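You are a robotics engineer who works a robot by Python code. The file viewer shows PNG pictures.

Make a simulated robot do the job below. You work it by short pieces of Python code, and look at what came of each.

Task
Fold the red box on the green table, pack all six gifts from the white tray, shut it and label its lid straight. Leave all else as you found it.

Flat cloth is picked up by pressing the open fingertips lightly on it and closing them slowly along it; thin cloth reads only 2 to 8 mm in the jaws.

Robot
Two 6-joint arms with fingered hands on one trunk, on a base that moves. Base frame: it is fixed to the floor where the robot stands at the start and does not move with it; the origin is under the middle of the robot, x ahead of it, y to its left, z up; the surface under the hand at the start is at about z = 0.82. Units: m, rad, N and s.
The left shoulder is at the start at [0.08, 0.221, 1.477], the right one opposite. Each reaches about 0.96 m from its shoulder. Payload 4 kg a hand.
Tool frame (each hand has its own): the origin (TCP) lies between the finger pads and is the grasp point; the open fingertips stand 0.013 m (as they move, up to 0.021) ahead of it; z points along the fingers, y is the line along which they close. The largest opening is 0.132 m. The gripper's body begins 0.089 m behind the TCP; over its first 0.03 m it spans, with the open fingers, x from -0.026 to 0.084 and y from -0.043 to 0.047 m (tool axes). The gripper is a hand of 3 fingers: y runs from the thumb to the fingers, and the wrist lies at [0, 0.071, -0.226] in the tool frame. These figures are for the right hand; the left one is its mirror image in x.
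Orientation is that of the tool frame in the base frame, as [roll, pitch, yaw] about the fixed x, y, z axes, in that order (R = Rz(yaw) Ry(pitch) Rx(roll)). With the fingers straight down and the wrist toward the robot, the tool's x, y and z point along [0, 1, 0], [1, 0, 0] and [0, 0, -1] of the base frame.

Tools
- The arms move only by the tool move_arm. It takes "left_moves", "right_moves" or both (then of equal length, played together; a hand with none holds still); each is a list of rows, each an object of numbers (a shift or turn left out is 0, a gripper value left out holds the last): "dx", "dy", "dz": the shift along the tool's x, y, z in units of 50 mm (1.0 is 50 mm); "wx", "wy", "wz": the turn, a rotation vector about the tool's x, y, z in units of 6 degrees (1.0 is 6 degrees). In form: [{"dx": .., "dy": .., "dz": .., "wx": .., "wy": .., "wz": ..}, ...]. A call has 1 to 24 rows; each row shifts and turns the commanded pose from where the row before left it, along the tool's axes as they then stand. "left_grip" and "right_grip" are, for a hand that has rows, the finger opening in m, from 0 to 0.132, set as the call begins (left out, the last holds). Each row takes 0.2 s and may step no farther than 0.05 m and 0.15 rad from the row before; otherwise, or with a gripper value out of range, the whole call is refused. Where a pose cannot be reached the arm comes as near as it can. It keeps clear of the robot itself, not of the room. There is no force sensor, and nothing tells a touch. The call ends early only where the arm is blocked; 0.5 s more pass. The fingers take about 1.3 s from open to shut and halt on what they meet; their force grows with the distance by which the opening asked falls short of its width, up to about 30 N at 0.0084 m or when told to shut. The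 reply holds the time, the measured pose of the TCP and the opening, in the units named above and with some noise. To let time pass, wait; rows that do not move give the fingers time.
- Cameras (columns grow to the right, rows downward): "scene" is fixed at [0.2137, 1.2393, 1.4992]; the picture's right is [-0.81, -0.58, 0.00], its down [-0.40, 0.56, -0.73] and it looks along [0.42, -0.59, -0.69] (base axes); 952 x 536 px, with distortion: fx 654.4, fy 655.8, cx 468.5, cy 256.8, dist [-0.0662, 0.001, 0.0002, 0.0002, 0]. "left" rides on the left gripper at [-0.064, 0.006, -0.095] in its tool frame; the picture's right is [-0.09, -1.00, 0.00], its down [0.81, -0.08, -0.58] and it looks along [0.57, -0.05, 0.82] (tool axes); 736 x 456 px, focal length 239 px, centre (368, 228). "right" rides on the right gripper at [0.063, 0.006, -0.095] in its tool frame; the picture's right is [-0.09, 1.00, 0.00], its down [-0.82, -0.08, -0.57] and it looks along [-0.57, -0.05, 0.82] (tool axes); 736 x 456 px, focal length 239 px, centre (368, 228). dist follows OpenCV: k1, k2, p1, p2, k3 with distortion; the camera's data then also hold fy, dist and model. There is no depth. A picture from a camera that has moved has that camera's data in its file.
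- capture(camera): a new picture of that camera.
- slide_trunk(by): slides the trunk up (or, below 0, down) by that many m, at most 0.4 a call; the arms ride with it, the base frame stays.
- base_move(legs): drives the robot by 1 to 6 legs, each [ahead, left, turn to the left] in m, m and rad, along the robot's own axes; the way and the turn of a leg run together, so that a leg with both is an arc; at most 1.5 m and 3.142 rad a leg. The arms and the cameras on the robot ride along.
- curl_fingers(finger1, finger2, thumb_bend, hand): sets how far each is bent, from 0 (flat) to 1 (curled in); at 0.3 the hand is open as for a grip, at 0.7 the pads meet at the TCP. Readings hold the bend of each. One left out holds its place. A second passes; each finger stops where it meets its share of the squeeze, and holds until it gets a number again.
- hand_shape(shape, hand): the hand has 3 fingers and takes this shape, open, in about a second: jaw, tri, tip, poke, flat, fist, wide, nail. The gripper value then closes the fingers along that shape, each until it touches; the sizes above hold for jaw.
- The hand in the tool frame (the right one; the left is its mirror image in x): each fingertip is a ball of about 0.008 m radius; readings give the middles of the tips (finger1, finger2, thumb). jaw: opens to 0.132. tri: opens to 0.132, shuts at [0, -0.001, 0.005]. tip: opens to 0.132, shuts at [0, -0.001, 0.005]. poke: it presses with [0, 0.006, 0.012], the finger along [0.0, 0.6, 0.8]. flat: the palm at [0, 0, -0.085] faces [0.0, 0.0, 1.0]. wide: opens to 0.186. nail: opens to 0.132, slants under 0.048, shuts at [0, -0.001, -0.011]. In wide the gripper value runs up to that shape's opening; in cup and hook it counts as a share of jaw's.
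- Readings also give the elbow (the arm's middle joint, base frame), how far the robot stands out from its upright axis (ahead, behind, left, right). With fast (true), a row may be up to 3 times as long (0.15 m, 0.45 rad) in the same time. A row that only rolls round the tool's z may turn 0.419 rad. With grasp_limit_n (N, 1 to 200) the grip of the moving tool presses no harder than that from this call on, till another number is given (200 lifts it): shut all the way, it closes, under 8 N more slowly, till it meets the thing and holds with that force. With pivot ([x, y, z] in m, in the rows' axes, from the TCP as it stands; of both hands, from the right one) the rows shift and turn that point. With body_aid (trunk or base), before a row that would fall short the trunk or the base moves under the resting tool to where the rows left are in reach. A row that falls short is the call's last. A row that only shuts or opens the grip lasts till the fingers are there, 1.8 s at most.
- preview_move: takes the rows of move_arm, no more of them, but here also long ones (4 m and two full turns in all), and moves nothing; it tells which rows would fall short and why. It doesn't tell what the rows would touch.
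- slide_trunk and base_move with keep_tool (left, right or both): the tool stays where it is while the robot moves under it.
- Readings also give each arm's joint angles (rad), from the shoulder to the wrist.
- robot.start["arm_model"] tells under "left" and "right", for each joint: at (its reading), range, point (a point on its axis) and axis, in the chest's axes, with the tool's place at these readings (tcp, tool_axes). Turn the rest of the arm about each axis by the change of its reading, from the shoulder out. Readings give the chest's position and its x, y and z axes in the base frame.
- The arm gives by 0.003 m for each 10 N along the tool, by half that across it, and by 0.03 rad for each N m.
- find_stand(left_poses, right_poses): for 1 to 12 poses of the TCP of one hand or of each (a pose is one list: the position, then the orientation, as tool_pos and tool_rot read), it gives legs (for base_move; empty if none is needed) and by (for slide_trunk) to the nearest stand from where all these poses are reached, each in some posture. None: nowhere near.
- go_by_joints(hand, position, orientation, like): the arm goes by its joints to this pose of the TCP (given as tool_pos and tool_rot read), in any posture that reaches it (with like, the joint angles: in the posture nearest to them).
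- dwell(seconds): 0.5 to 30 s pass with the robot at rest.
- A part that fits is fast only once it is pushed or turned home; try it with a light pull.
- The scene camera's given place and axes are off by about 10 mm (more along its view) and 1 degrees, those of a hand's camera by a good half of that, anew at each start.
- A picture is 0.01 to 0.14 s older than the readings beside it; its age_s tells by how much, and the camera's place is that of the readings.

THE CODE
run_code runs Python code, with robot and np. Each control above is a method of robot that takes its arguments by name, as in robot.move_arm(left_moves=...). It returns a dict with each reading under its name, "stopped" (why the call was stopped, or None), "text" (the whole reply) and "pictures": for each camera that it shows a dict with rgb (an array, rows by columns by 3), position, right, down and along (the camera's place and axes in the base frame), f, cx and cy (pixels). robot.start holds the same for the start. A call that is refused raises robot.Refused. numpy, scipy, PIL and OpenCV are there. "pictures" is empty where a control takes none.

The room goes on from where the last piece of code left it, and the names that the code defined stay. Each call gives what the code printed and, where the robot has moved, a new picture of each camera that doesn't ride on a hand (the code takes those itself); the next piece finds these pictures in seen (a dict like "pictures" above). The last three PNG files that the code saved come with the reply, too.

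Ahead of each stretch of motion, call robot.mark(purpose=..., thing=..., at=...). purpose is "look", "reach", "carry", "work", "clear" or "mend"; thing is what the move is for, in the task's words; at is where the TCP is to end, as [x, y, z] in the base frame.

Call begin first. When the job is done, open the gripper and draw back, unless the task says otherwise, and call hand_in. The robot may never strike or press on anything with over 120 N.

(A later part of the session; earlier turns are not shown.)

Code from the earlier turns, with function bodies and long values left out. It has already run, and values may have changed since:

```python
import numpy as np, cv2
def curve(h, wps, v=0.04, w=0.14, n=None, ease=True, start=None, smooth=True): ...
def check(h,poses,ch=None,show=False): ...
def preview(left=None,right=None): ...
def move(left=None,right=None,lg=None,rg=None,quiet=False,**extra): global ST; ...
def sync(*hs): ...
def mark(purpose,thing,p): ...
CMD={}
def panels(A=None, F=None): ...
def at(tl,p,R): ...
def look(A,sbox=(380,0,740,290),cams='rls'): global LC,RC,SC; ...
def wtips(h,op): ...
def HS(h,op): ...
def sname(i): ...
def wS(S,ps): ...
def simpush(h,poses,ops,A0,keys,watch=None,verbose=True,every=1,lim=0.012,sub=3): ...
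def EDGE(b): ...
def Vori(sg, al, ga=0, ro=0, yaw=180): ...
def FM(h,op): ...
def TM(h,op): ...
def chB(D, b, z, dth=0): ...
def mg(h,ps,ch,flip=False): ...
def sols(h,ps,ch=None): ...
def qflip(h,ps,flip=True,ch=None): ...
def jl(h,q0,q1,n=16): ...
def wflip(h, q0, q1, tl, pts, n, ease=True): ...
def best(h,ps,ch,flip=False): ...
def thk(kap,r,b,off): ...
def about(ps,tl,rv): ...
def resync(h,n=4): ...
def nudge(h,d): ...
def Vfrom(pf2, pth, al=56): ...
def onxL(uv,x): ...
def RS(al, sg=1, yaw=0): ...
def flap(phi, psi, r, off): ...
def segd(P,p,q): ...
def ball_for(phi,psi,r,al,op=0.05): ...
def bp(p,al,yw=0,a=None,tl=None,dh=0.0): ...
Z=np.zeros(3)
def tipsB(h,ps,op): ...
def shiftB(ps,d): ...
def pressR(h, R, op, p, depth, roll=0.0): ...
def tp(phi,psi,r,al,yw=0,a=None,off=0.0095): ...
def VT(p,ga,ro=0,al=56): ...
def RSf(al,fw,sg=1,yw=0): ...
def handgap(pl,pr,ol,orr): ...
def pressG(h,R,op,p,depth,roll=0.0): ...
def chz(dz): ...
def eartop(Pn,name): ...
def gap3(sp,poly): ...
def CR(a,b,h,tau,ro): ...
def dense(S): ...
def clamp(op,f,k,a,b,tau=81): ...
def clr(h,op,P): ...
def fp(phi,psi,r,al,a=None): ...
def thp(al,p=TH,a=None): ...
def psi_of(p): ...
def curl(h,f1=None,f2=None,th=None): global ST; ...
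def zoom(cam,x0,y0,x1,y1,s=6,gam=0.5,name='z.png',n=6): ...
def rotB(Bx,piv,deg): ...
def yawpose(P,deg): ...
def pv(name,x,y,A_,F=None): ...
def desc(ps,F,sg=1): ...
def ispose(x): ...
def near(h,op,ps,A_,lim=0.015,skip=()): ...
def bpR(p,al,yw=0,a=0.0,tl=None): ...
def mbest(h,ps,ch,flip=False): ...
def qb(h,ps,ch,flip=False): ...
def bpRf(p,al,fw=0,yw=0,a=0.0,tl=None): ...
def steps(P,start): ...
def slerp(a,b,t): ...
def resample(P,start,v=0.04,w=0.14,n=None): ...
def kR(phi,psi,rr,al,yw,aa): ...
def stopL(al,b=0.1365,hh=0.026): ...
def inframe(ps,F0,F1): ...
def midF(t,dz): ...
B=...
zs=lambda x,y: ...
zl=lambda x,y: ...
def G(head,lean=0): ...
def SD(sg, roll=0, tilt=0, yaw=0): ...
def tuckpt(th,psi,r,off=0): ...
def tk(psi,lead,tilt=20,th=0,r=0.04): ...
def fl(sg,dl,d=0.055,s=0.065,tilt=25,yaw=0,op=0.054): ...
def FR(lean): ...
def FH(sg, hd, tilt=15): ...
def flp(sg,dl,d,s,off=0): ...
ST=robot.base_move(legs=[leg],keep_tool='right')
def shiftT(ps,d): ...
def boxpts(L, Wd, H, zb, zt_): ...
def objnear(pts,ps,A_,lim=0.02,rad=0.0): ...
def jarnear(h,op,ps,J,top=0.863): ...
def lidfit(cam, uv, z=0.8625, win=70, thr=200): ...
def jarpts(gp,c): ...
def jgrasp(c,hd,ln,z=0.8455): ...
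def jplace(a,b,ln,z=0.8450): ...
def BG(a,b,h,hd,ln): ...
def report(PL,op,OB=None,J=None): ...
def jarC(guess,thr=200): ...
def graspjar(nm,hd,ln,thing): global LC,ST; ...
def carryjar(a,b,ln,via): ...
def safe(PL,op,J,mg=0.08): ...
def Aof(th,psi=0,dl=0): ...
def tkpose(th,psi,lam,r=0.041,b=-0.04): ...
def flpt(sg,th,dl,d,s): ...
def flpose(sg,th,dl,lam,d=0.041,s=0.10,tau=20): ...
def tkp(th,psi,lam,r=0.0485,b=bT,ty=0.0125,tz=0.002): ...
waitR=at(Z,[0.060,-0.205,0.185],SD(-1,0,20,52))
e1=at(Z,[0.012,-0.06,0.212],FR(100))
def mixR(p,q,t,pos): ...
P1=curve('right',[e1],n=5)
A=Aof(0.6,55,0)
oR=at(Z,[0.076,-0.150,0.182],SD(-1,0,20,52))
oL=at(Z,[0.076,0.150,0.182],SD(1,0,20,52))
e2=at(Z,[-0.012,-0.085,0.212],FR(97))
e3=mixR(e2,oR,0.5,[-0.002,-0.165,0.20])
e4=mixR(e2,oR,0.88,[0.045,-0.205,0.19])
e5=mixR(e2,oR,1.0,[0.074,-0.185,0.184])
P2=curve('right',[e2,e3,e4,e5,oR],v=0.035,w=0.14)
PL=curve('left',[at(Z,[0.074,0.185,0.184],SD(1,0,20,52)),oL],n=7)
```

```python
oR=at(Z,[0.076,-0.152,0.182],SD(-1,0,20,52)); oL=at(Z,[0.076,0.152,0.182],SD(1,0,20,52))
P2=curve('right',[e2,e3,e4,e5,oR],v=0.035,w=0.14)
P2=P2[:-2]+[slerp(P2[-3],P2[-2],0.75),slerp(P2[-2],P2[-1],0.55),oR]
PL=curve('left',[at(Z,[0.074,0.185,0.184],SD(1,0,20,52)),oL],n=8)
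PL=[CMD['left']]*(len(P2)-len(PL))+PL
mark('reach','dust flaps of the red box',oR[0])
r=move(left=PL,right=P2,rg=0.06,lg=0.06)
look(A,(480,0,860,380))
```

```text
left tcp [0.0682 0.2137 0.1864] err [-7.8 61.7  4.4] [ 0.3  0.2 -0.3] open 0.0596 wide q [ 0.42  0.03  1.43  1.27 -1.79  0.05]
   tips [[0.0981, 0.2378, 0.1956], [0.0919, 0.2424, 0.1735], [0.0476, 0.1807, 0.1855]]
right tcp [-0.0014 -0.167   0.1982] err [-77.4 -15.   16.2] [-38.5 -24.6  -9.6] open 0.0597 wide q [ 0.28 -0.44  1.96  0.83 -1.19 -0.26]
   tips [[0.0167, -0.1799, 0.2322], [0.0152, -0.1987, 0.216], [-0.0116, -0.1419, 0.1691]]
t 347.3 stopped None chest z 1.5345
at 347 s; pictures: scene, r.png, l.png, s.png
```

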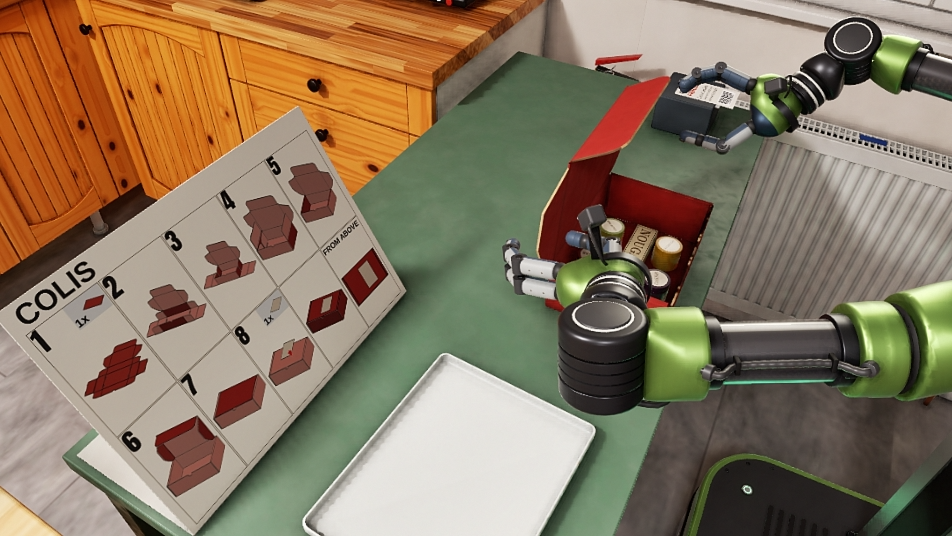

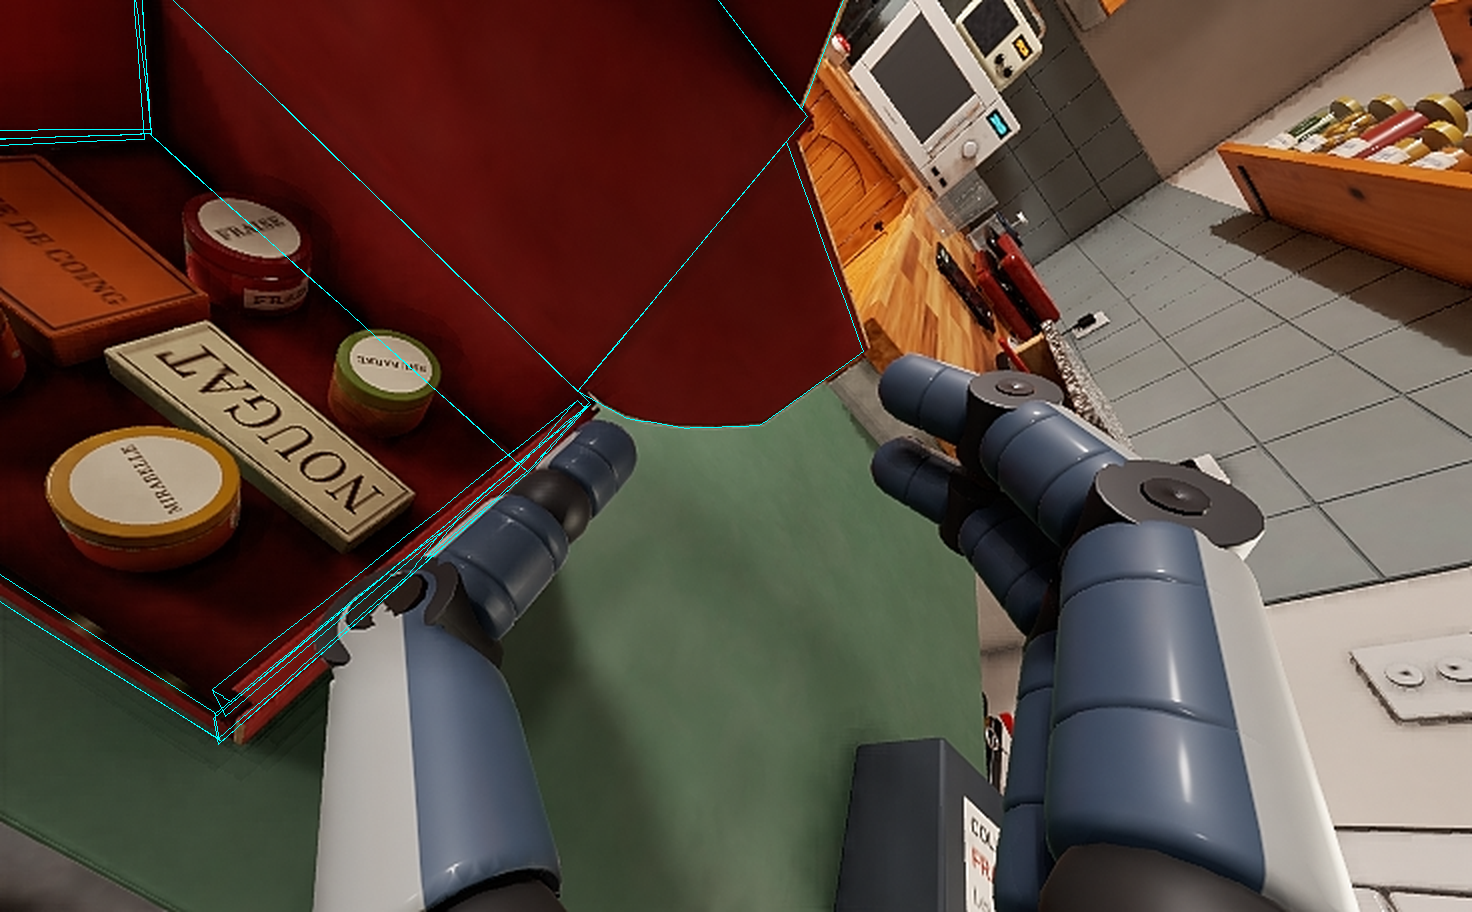

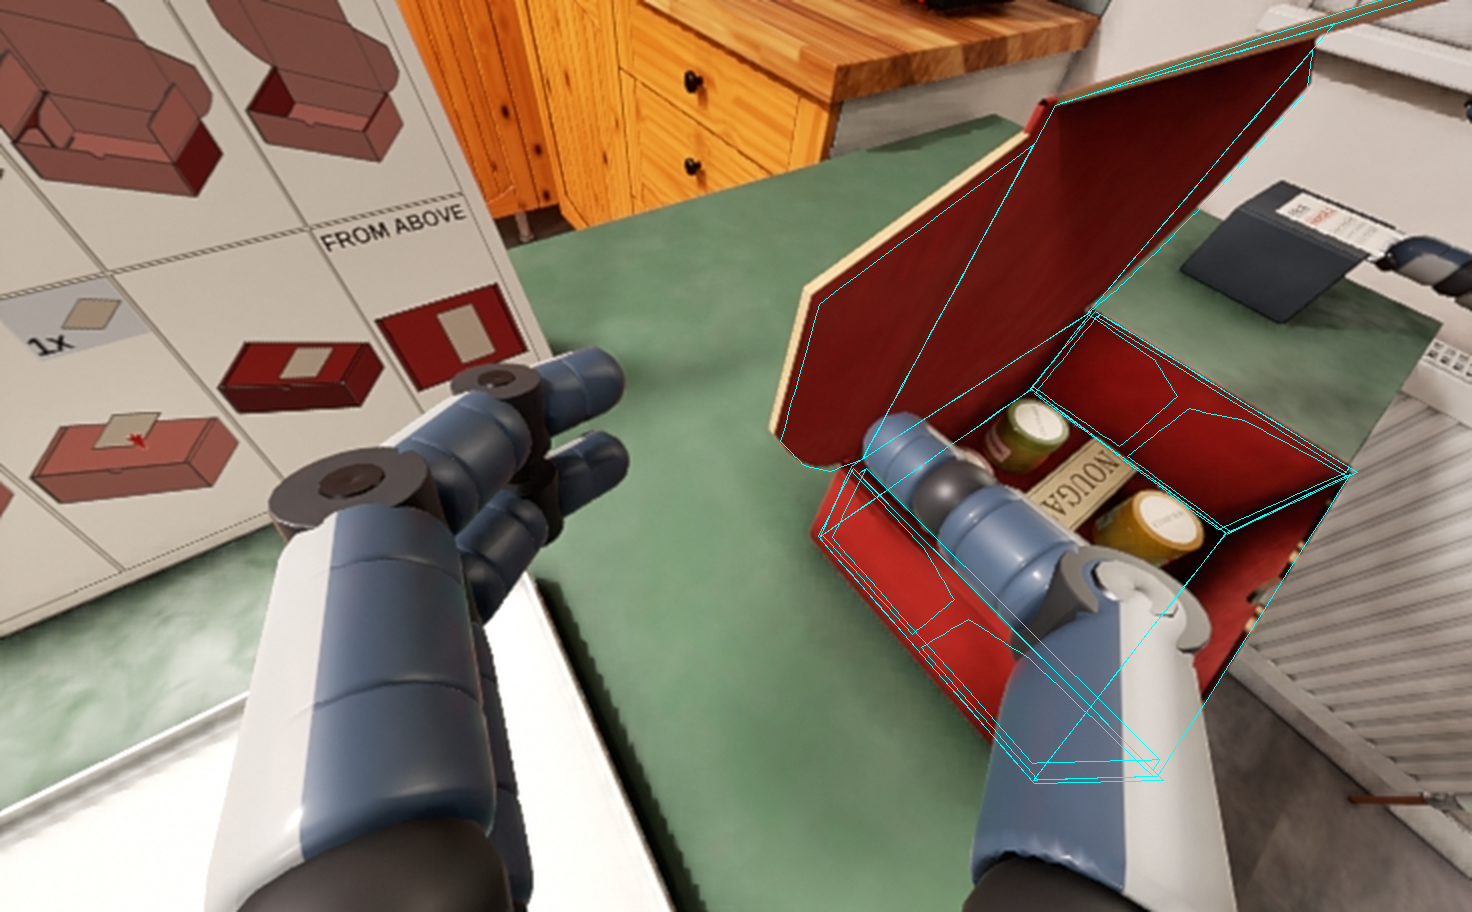

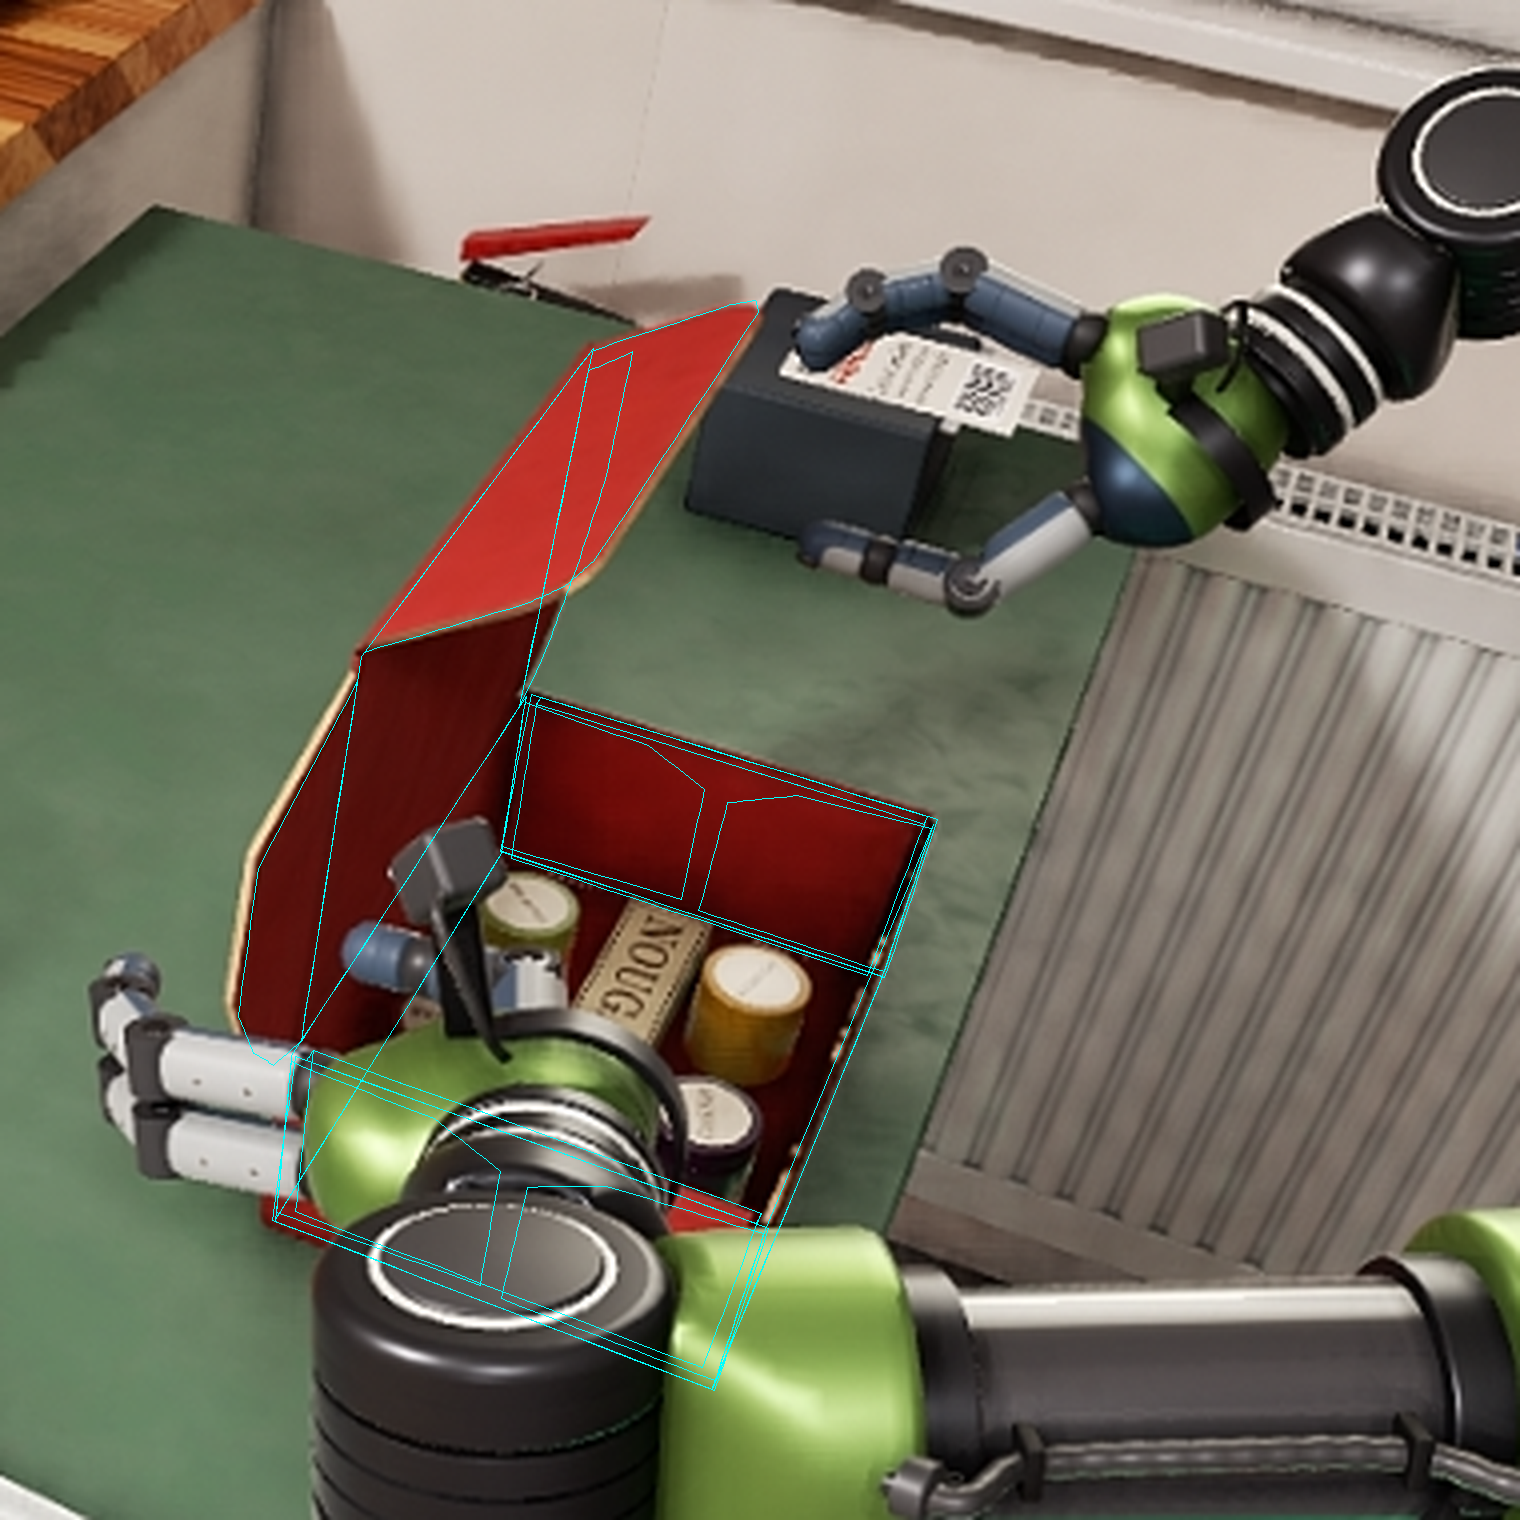

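```python
print(ST['text'])
print(np.round(B.l(CMD['right'][0]),4),np.round(B.l(CMD['left'][0]),4))
for i,p in enumerate(P2): print(i,np.round(B.l(p[0]),4))
```

```text
clock: 347.3
left_tool_pos: [0.4584, 0.7228, 1.0076]
left_tool_rot: [3.135, 1.215, 2.595]
left_opening: 0.0596
left_shape: wide
left_bend: [0.52, 0.52, 0.52]
left_fingertips: [[-0.0115, 0.0375, 0.0048], [0.0119, 0.0372, 0.0053], [-0.0007, -0.0386, 0.0043]]
left_joint angles: [0.424, 0.03, 0.0, 1.433, 1.269, -1.791, 0.054]
left_elbow: [0.0299, 0.7136, 1.1601]
right_tool_pos: [0.4378, 0.3364, 1.0194]
right_tool_rot: [1.899, -0.715, 1.708]
right_opening: 0.0597
right_shape: wide
right_bend: [0.52, 0.52, 0.52]
right_fingertips: [[0.0124, 0.0382, 0.0059], [-0.0124, 0.0377, 0.0043], [-0.0001, -0.0396, 0.0029]]
right_joint angles: [0.283, -0.438, 0.0, 1.963, 0.827, -1.192, -0.26]
right_elbow: [-0.0746, 0.2671, 1.1794]
right hand out of reach, approached as far as the arm can: row 8 (row 8: the arm would meet the robot's body; short by 0.004 m and 0.052 rad)
left joints allow a turn about the tool's z of: [2.967, -2.793]
right joints allow a turn about the tool's z of: [0.0, -3.316]
trunk travel left (down, up): [-0.787, 0.053]
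robot x, y, heading: [-0.0642, 0.4593, 0.141]
stands out: [0.594, 0.29, 0.433, 0.348]
chest position: [-0.0619, 0.4593, 1.5345]
chest axes: [[0.9906, 0.1371, -0.0012], [-0.1371, 0.9906, -0.0002], [0.0012, 0.0004, 1.0]]
[ 0.076 -0.152  0.182] [0.076 0.152 0.182]
0 [-0.0009 -0.0714  0.212 ]
1 [-0.013  -0.094   0.2119]
2 [-0.0137 -0.1106  0.2107]
3 [-0.0128 -0.1251  0.2088]
4 [-0.0108 -0.1379  0.2064]
5 [-0.0078 -0.1493  0.2037]
6 [-0.0041 -0.1597  0.2012]
7 [ 0.0003 -0.1699  0.199 ]
8 [ 0.0076 -0.1809  0.1971]
9 [ 0.0177 -0.1915  0.1952]
10 [ 0.0299 -0.2     0.193 ]
11 [ 0.0436 -0.2048  0.1903]
12 [ 0.0661 -0.1963  0.1861]
13 [ 0.0733 -0.176   0.1836]
14 [ 0.0758 -0.1597  0.1823]
15 [ 0.076 -0.152  0.182]
at 347 s; pictures: none, as the robot has not moved
```

```python
sync()
c=CMD['right']
for (t4,t5) in [(0.35,0.8),(0.5,0.85),(0.2,0.7)]:
    e4=mixR(c,oR,t4,[0.042,-0.205,0.192])
    e5=mixR(c,oR,t5,[0.072,-0.195,0.185])
    e6=mixR(c,oR,1.0,[0.076,-0.168,0.183])
    P2=curve('right',[e4,e5,e6,oR],v=0.03,w=0.14)
    print(len(P2),[near('right',0.06,p,A,0.012) for p in P2])
    check('right',P2)
    PL=curve('left',[at(Z,[0.074,0.185,0.184],SD(1,0,20,52)),oL],n=len(P2))
    print(preview(left=PL,right=P2))
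```

```text
8 [[], [], [], [], [], [], ['dr:f2@0 10'], ['dr:f2@11 3']]
right 8 rows; margins [0.63 0.57 0.46 0.38 0.32 0.27 0.26 0.29] max dq 0.16 end q [ 0.37  0.01  1.44  1.28 -1.72  0.07]
right hand would fall short: row 1 (row 1: the arm would meet the robot's body; short by 0.014 m and 0.052 rad; another posture of the arm reaches the last pose; with body_aid the robot looks for a place from which the rows are in reach)
left fingertips at the last pose, as now bent (base frame): [[0.5, 0.691, 1.013], [0.492, 0.695, 0.99], [0.456, 0.628, 1.002]]
right fingertips at the last pose, as now bent (base frame): [[0.545, 0.341, 1.013], [0.539, 0.336, 0.991], [0.487, 0.392, 1.002]]
None
8 [[], [], [], [], [], [], ['dr:f2@0 10'], ['dr:f2@11 3']]
right 8 rows; margins [0.63 0.55 0.43 0.35 0.29 0.25 0.26 0.29] max dq 0.16 end q [ 0.37  0.01  1.44  1.28 -1.72  0.07]
every row is in reach
left fingertips at the last pose, as now bent (base frame): [[0.5, 0.691, 1.013], [0.492, 0.695, 0.99], [0.456, 0.628, 1.002]]
right fingertips at the last pose, as now bent (base frame): [[0.545, 0.341, 1.013], [0.539, 0.336, 0.991], [0.487, 0.392, 1.002]]
None
9 [[], [], [], [], [], [], [], ['dr:f2@0 10'], ['dr:f2@11 3']]
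right 9 rows; margins [0.63 0.65 0.54 0.46 0.39 0.33 0.28 0.26 0.29] max dq 0.11 end q [ 0.37  0.01  1.44  1.28 -1.72  0.07]
right hand would fall short: row 1, 2 (row 1: the arm would meet the robot's body; short by 0.013 m and 0.035 rad; another posture of the arm reaches the last pose; with body_aid the robot looks for a place from which the rows are in reach)
left fingertips at the last pose, as now bent (base frame): [[0.5, 0.691, 1.013], [0.492, 0.695, 0.99], [0.456, 0.628, 1.002]]
right fingertips at the last pose, as now bent (base frame): [[0.545, 0.341, 1.013], [0.539, 0.336, 0.991], [0.487, 0.392, 1.002]]
None
at 347 s; pictures: scene
```

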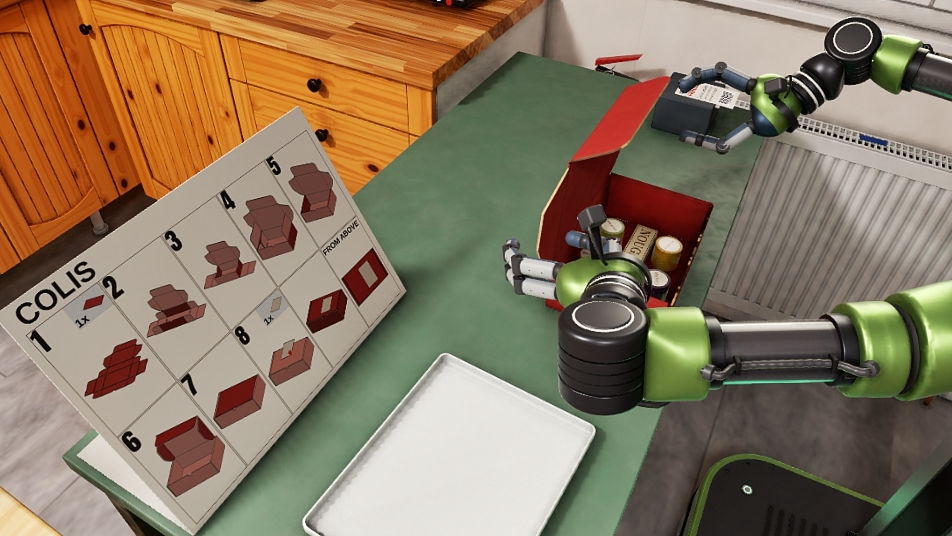

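```python
e4=mixR(c,oR,0.55,[0.042,-0.203,0.192]); e5=mixR(c,oR,0.88,[0.072,-0.195,0.185]); e6=mixR(c,oR,1.0,[0.076,-0.168,0.183])
P2=curve('right',[e4,e5,e6,oR],v=0.03,w=0.14)
P2=P2[:-1]+[slerp(P2[-2],P2[-1],0.65),oR]
PL=curve('left',[at(Z,[0.074,0.185,0.184],SD(1,0,20,52)),oL],n=len(P2))
preview(left=PL,right=P2)
mark('reach','dust flaps of the red box',oR[0])
r=move(left=PL,right=P2,rg=0.06,lg=0.06)
KS=[(0,30,52),(0,55,76),(2,80,88),(10,91,91),(22,91,91),(36,91,91)]
WL=curve('left',[flpose(1,*k) for k in KS],n=20); WR=curve('right',[flpose(-1,*k) for k in KS],n=20)
preview(left=WL,right=WR)
check('right',WR,show=True)
look(A,(480,0,860,380))
```

```text
every row is in reach
left fingertips at the last pose, as now bent (base frame): [[0.5, 0.691, 1.013], [0.492, 0.695, 0.99], [0.456, 0.628, 1.002]]
right fingertips at the last pose, as now bent (base frame): [[0.545, 0.341, 1.013], [0.539, 0.336, 0.991], [0.487, 0.392, 1.002]]
left tcp [0.0754 0.1517 0.1816] err [-0.6 -0.3 -0.4] [-0.4  0.1 -0.2] open 0.0596 wide q [ 0.26 -0.01  1.46  1.3  -1.64  0.09]
   tips [[0.1053, 0.1759, 0.1906], [0.0992, 0.1802, 0.1684], [0.0549, 0.1187, 0.181]]
right tcp [ 0.0753 -0.151   0.1824] err [-0.7  1.   0.4] [-0.1  0.4  0.1] open 0.0599 wide q [ 0.38  0.01  1.45  1.28 -1.73  0.07]
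   tips [[0.1066, -0.175, 0.1918], [0.0983, -0.1808, 0.1691], [0.0529, -0.1182, 0.1814]]
t 349.6 stopped None chest z 1.5344
every row is in reach
left fingertips at the last pose, as now bent (base frame): [[0.386, 0.651, 0.969], [0.393, 0.65, 0.946], [0.4, 0.575, 0.958]]
right fingertips at the last pose, as now bent (base frame): [[0.425, 0.352, 0.97], [0.431, 0.353, 0.947], [0.418, 0.428, 0.959]]
[ 0.066 -0.152  0.182] [ 0.38 -0.01  1.47  1.28 -1.72  0.07]
[ 0.057 -0.151  0.182] [ 0.38 -0.06  1.53  1.29 -1.68  0.09]
[ 0.054 -0.15   0.182] [ 0.37 -0.11  1.57  1.3  -1.6   0.11]
[ 0.052 -0.148  0.182] [ 0.35 -0.16  1.62  1.31 -1.52  0.13]
[ 0.05  -0.145  0.182] [ 0.32 -0.2   1.65  1.32 -1.43  0.15]
[ 0.049 -0.143  0.182] [ 0.28 -0.23  1.69  1.32 -1.32  0.17]
[ 0.047 -0.14   0.182] [ 0.24 -0.27  1.72  1.33 -1.22  0.19]
[ 0.045 -0.136  0.182] [ 0.19 -0.31  1.74  1.34 -1.1   0.21]
[ 0.042 -0.13   0.182] [ 0.12 -0.34  1.76  1.36 -0.96  0.21]
[ 0.038 -0.124  0.181] [ 0.04 -0.37  1.77  1.39 -0.81  0.21]
[ 0.034 -0.119  0.18 ] [-0.03 -0.39  1.76  1.46 -0.69  0.14]
[ 0.027 -0.115  0.176] [-0.08 -0.4   1.72  1.63 -0.62 -0.05]
[ 0.02  -0.113  0.172] [-0.11 -0.41  1.66  1.84 -0.58 -0.29]
[ 0.014 -0.112  0.167] [-0.12 -0.4   1.59  2.02 -0.62 -0.51]
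[ 0.009 -0.113  0.162] [-0.12 -0.39  1.52  2.16 -0.68 -0.7 ]
[ 0.003 -0.113  0.157] [-0.13 -0.37  1.43  2.28 -0.76 -0.87]
[-0.002 -0.113  0.151] [-0.13 -0.34  1.34  2.37 -0.84 -1.01]
[-0.006 -0.113  0.146] [-0.13 -0.31  1.23  2.45 -0.94 -1.14]
[-0.01  -0.113  0.139] [-0.13 -0.26  1.11  2.5  -1.05 -1.25]
[-0.012 -0.113  0.136] [-0.13 -0.23  1.04  2.52 -1.11 -1.3 ]
right 20 rows; margins [0.28 0.32 0.4  0.49 0.58 0.68 0.79 0.82 0.81 0.78 0.76 0.75 0.74 0.75 0.7  0.58 0.49 0.42 0.36 0.34] max dq 0.23 end q [-0.13 -0.23  1.04  2.52 -1.11 -1.3 ]
at 350 s; pictures: scene, r.png, l.png, s.png
```

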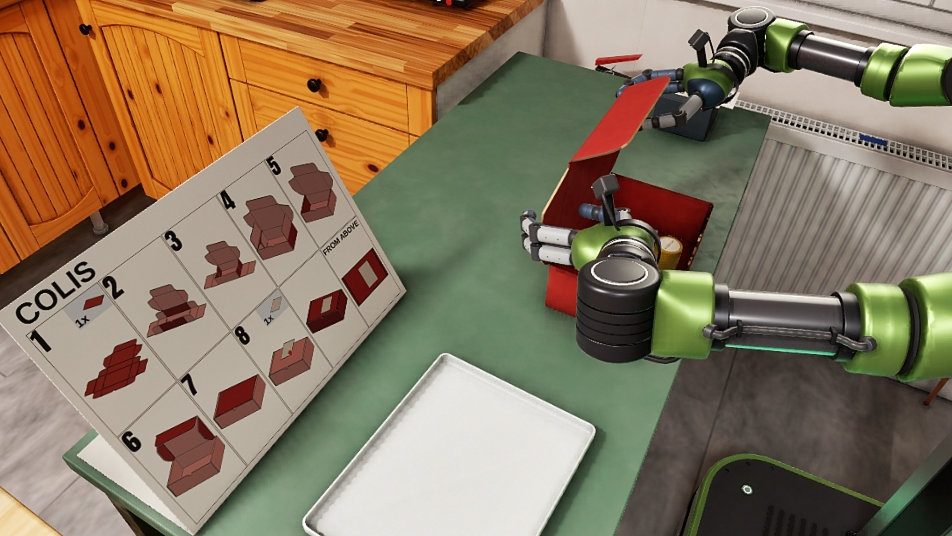

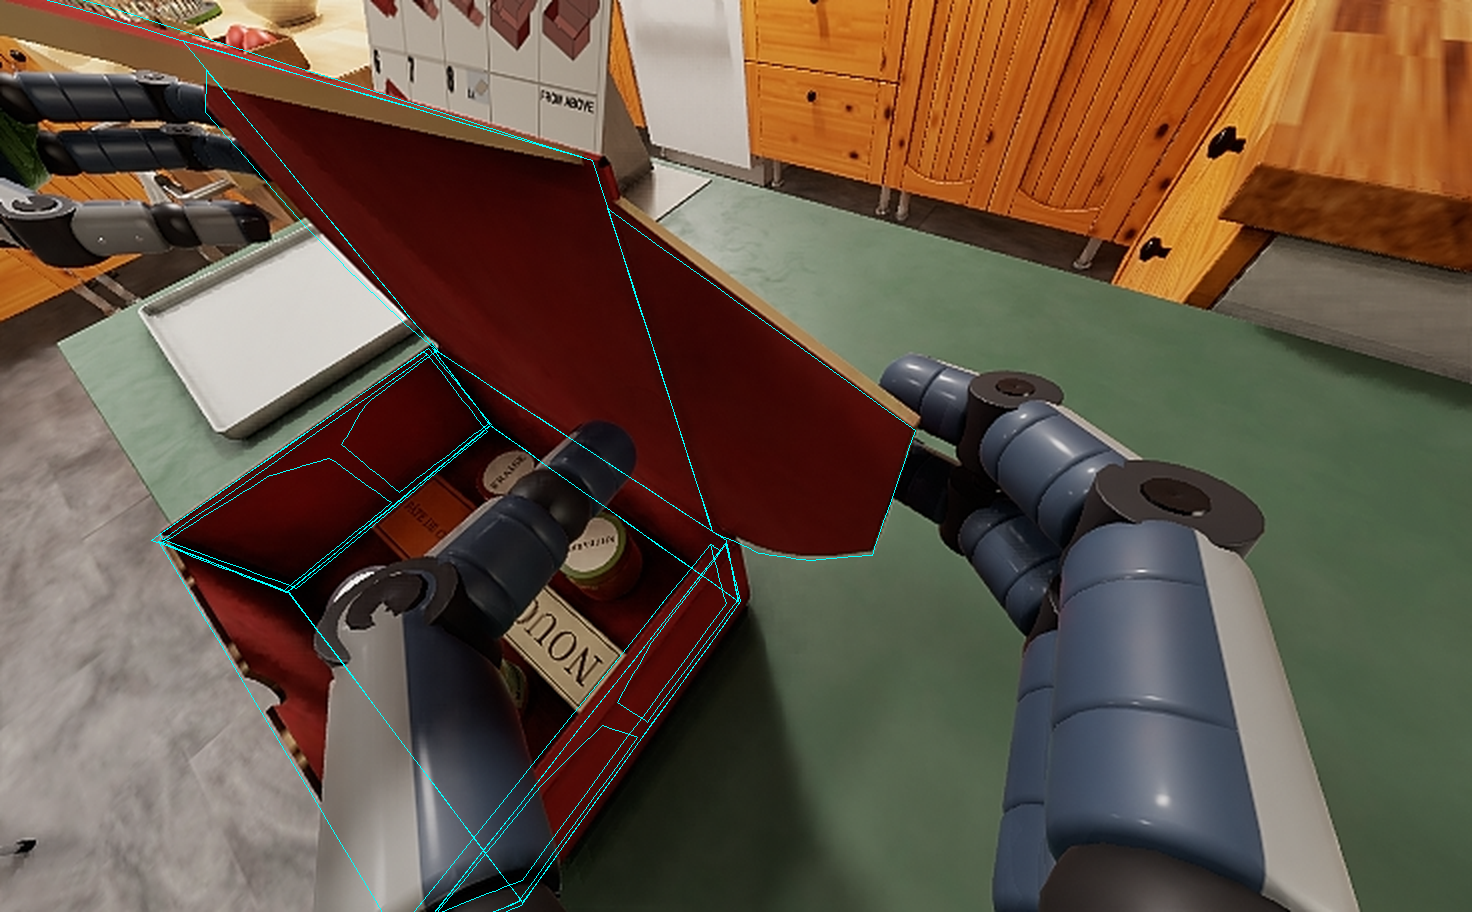

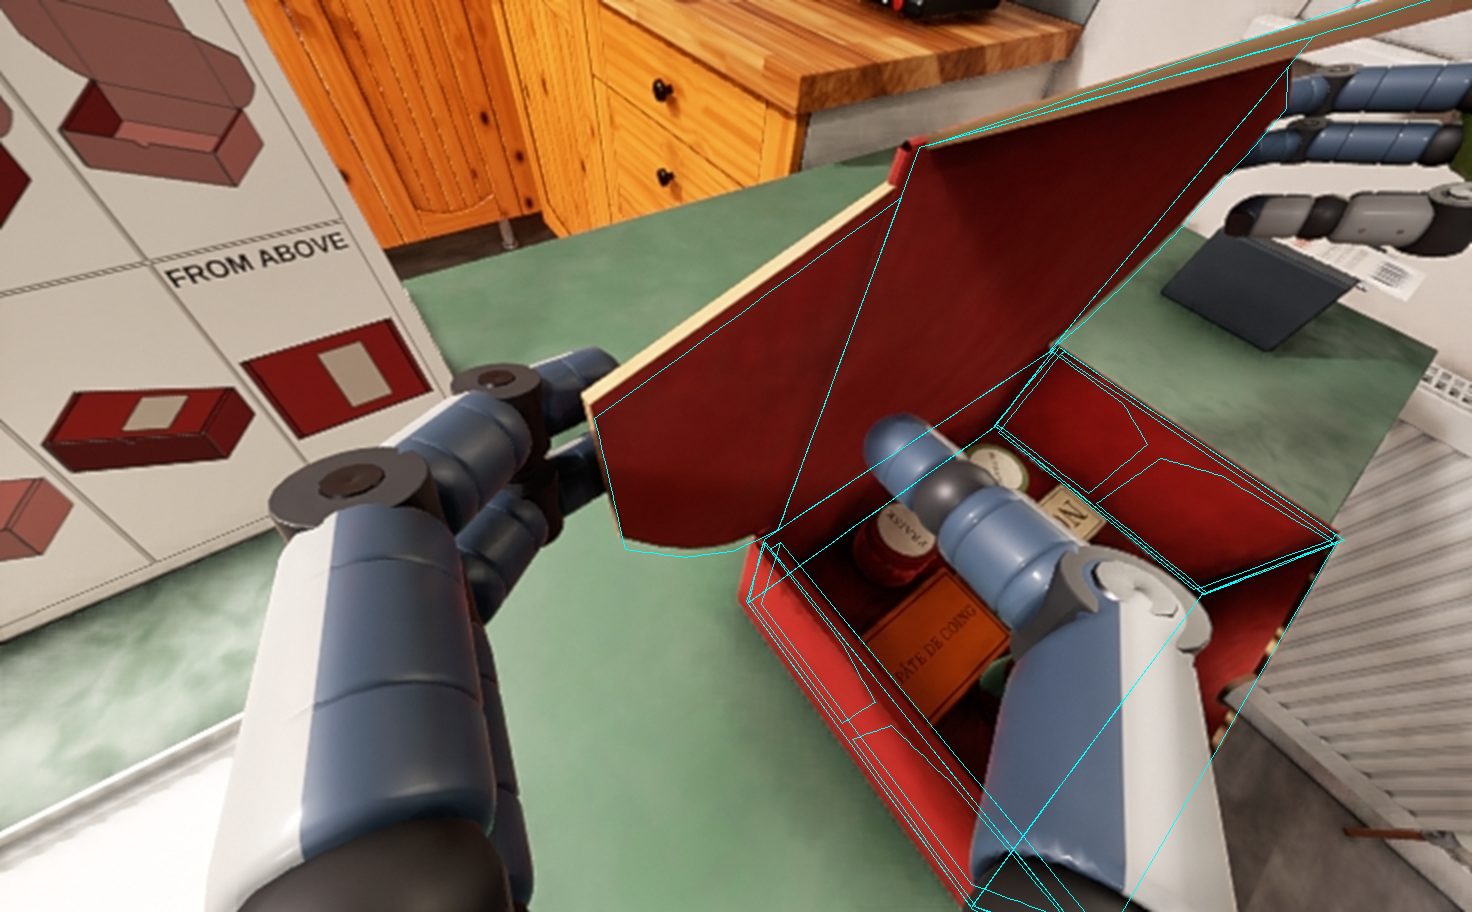

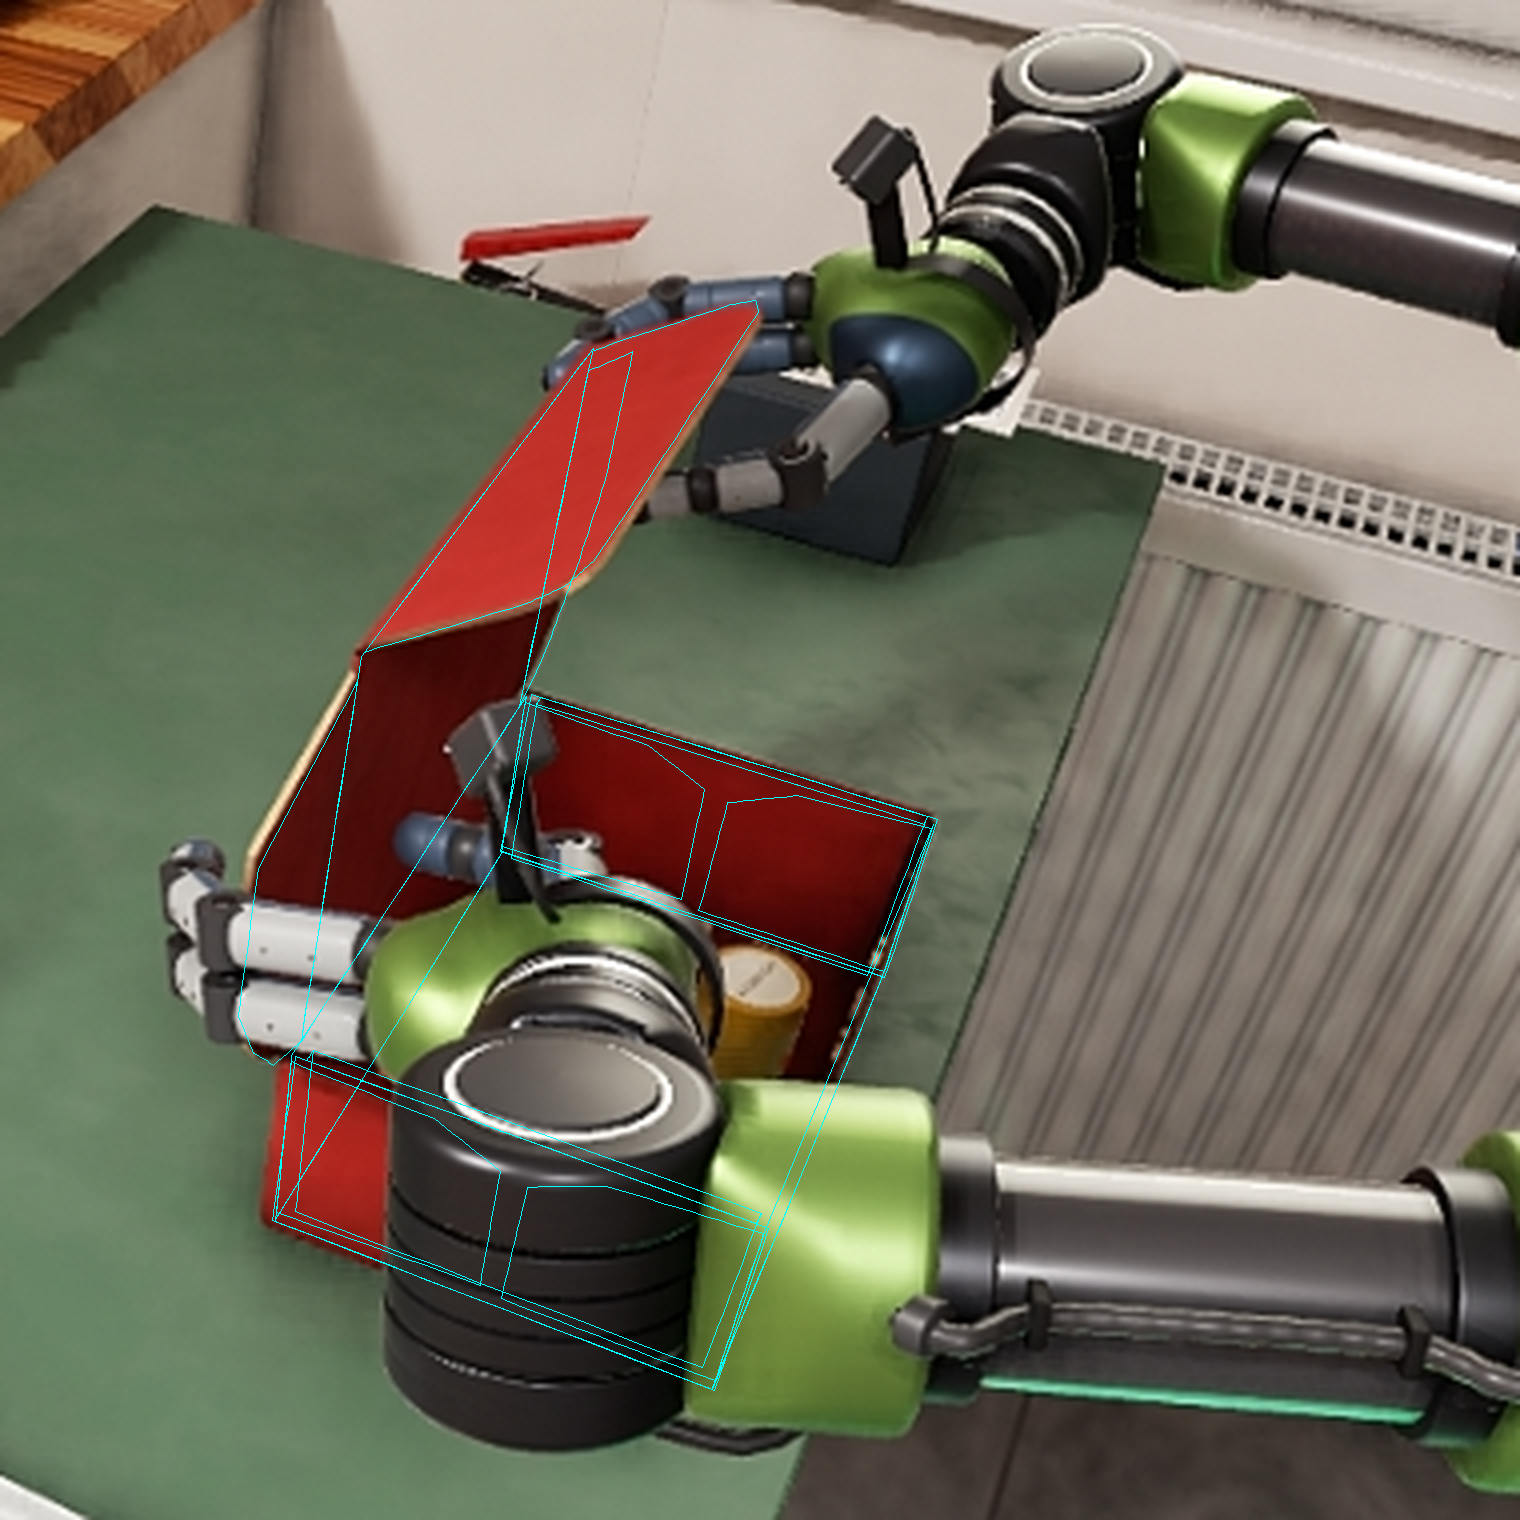

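```python
cL=at(Z,[0.0625,0.150,0.182],SD(1,0,20,52)); cR=at(Z,[0.0625,-0.150,0.182],SD(-1,0,20,52))
mark('work','dust flaps of the red box',cR[0])
PL=curve('left',[cL],n=4)+[cL]*4; PR=curve('right',[cR],n=4)+[cR]*4
r=move(left=PL,right=PR,lg=0.0,rg=0.0)
for h in ('left','right'): print(h,np.round(ST[h+'_fingertips'],4).tolist())
look(Aof(3,55,13),(480,0,860,380))
```

```text
left tcp [0.0621 0.1497 0.1824] err [-0.4 -0.3  0.4] [-0.1 -0.2 -0.1] open 0.0148 wide q [ 0.27 -0.05  1.5   1.3  -1.64  0.09]
   tips [[0.076, 0.157, 0.1928], [0.0752, 0.1681, 0.17], [0.0617, 0.1527, 0.1822]]
right tcp [ 0.0618 -0.15    0.1826] err [-0.7 -0.   0.6] [-0.1  0.5  0.4] open 0.0145 wide q [ 0.39 -0.02  1.48  1.28 -1.74  0.07]
   tips [[0.0761, -0.1579, 0.1925], [0.0745, -0.1686, 0.1704], [0.0617, -0.1525, 0.1829]]
t 352.6 stopped None chest z 1.5344
left [[-0.012, 0.0143, 0.0026], [0.012, 0.0225, 0.0033], [0.0009, 0.0021, -0.002]]
right [[0.0116, 0.015, 0.0025], [-0.0119, 0.0225, 0.0028], [-0.0003, 0.0019, -0.0016]]
at 353 s; pictures: scene, r.png, l.png, s.png
```

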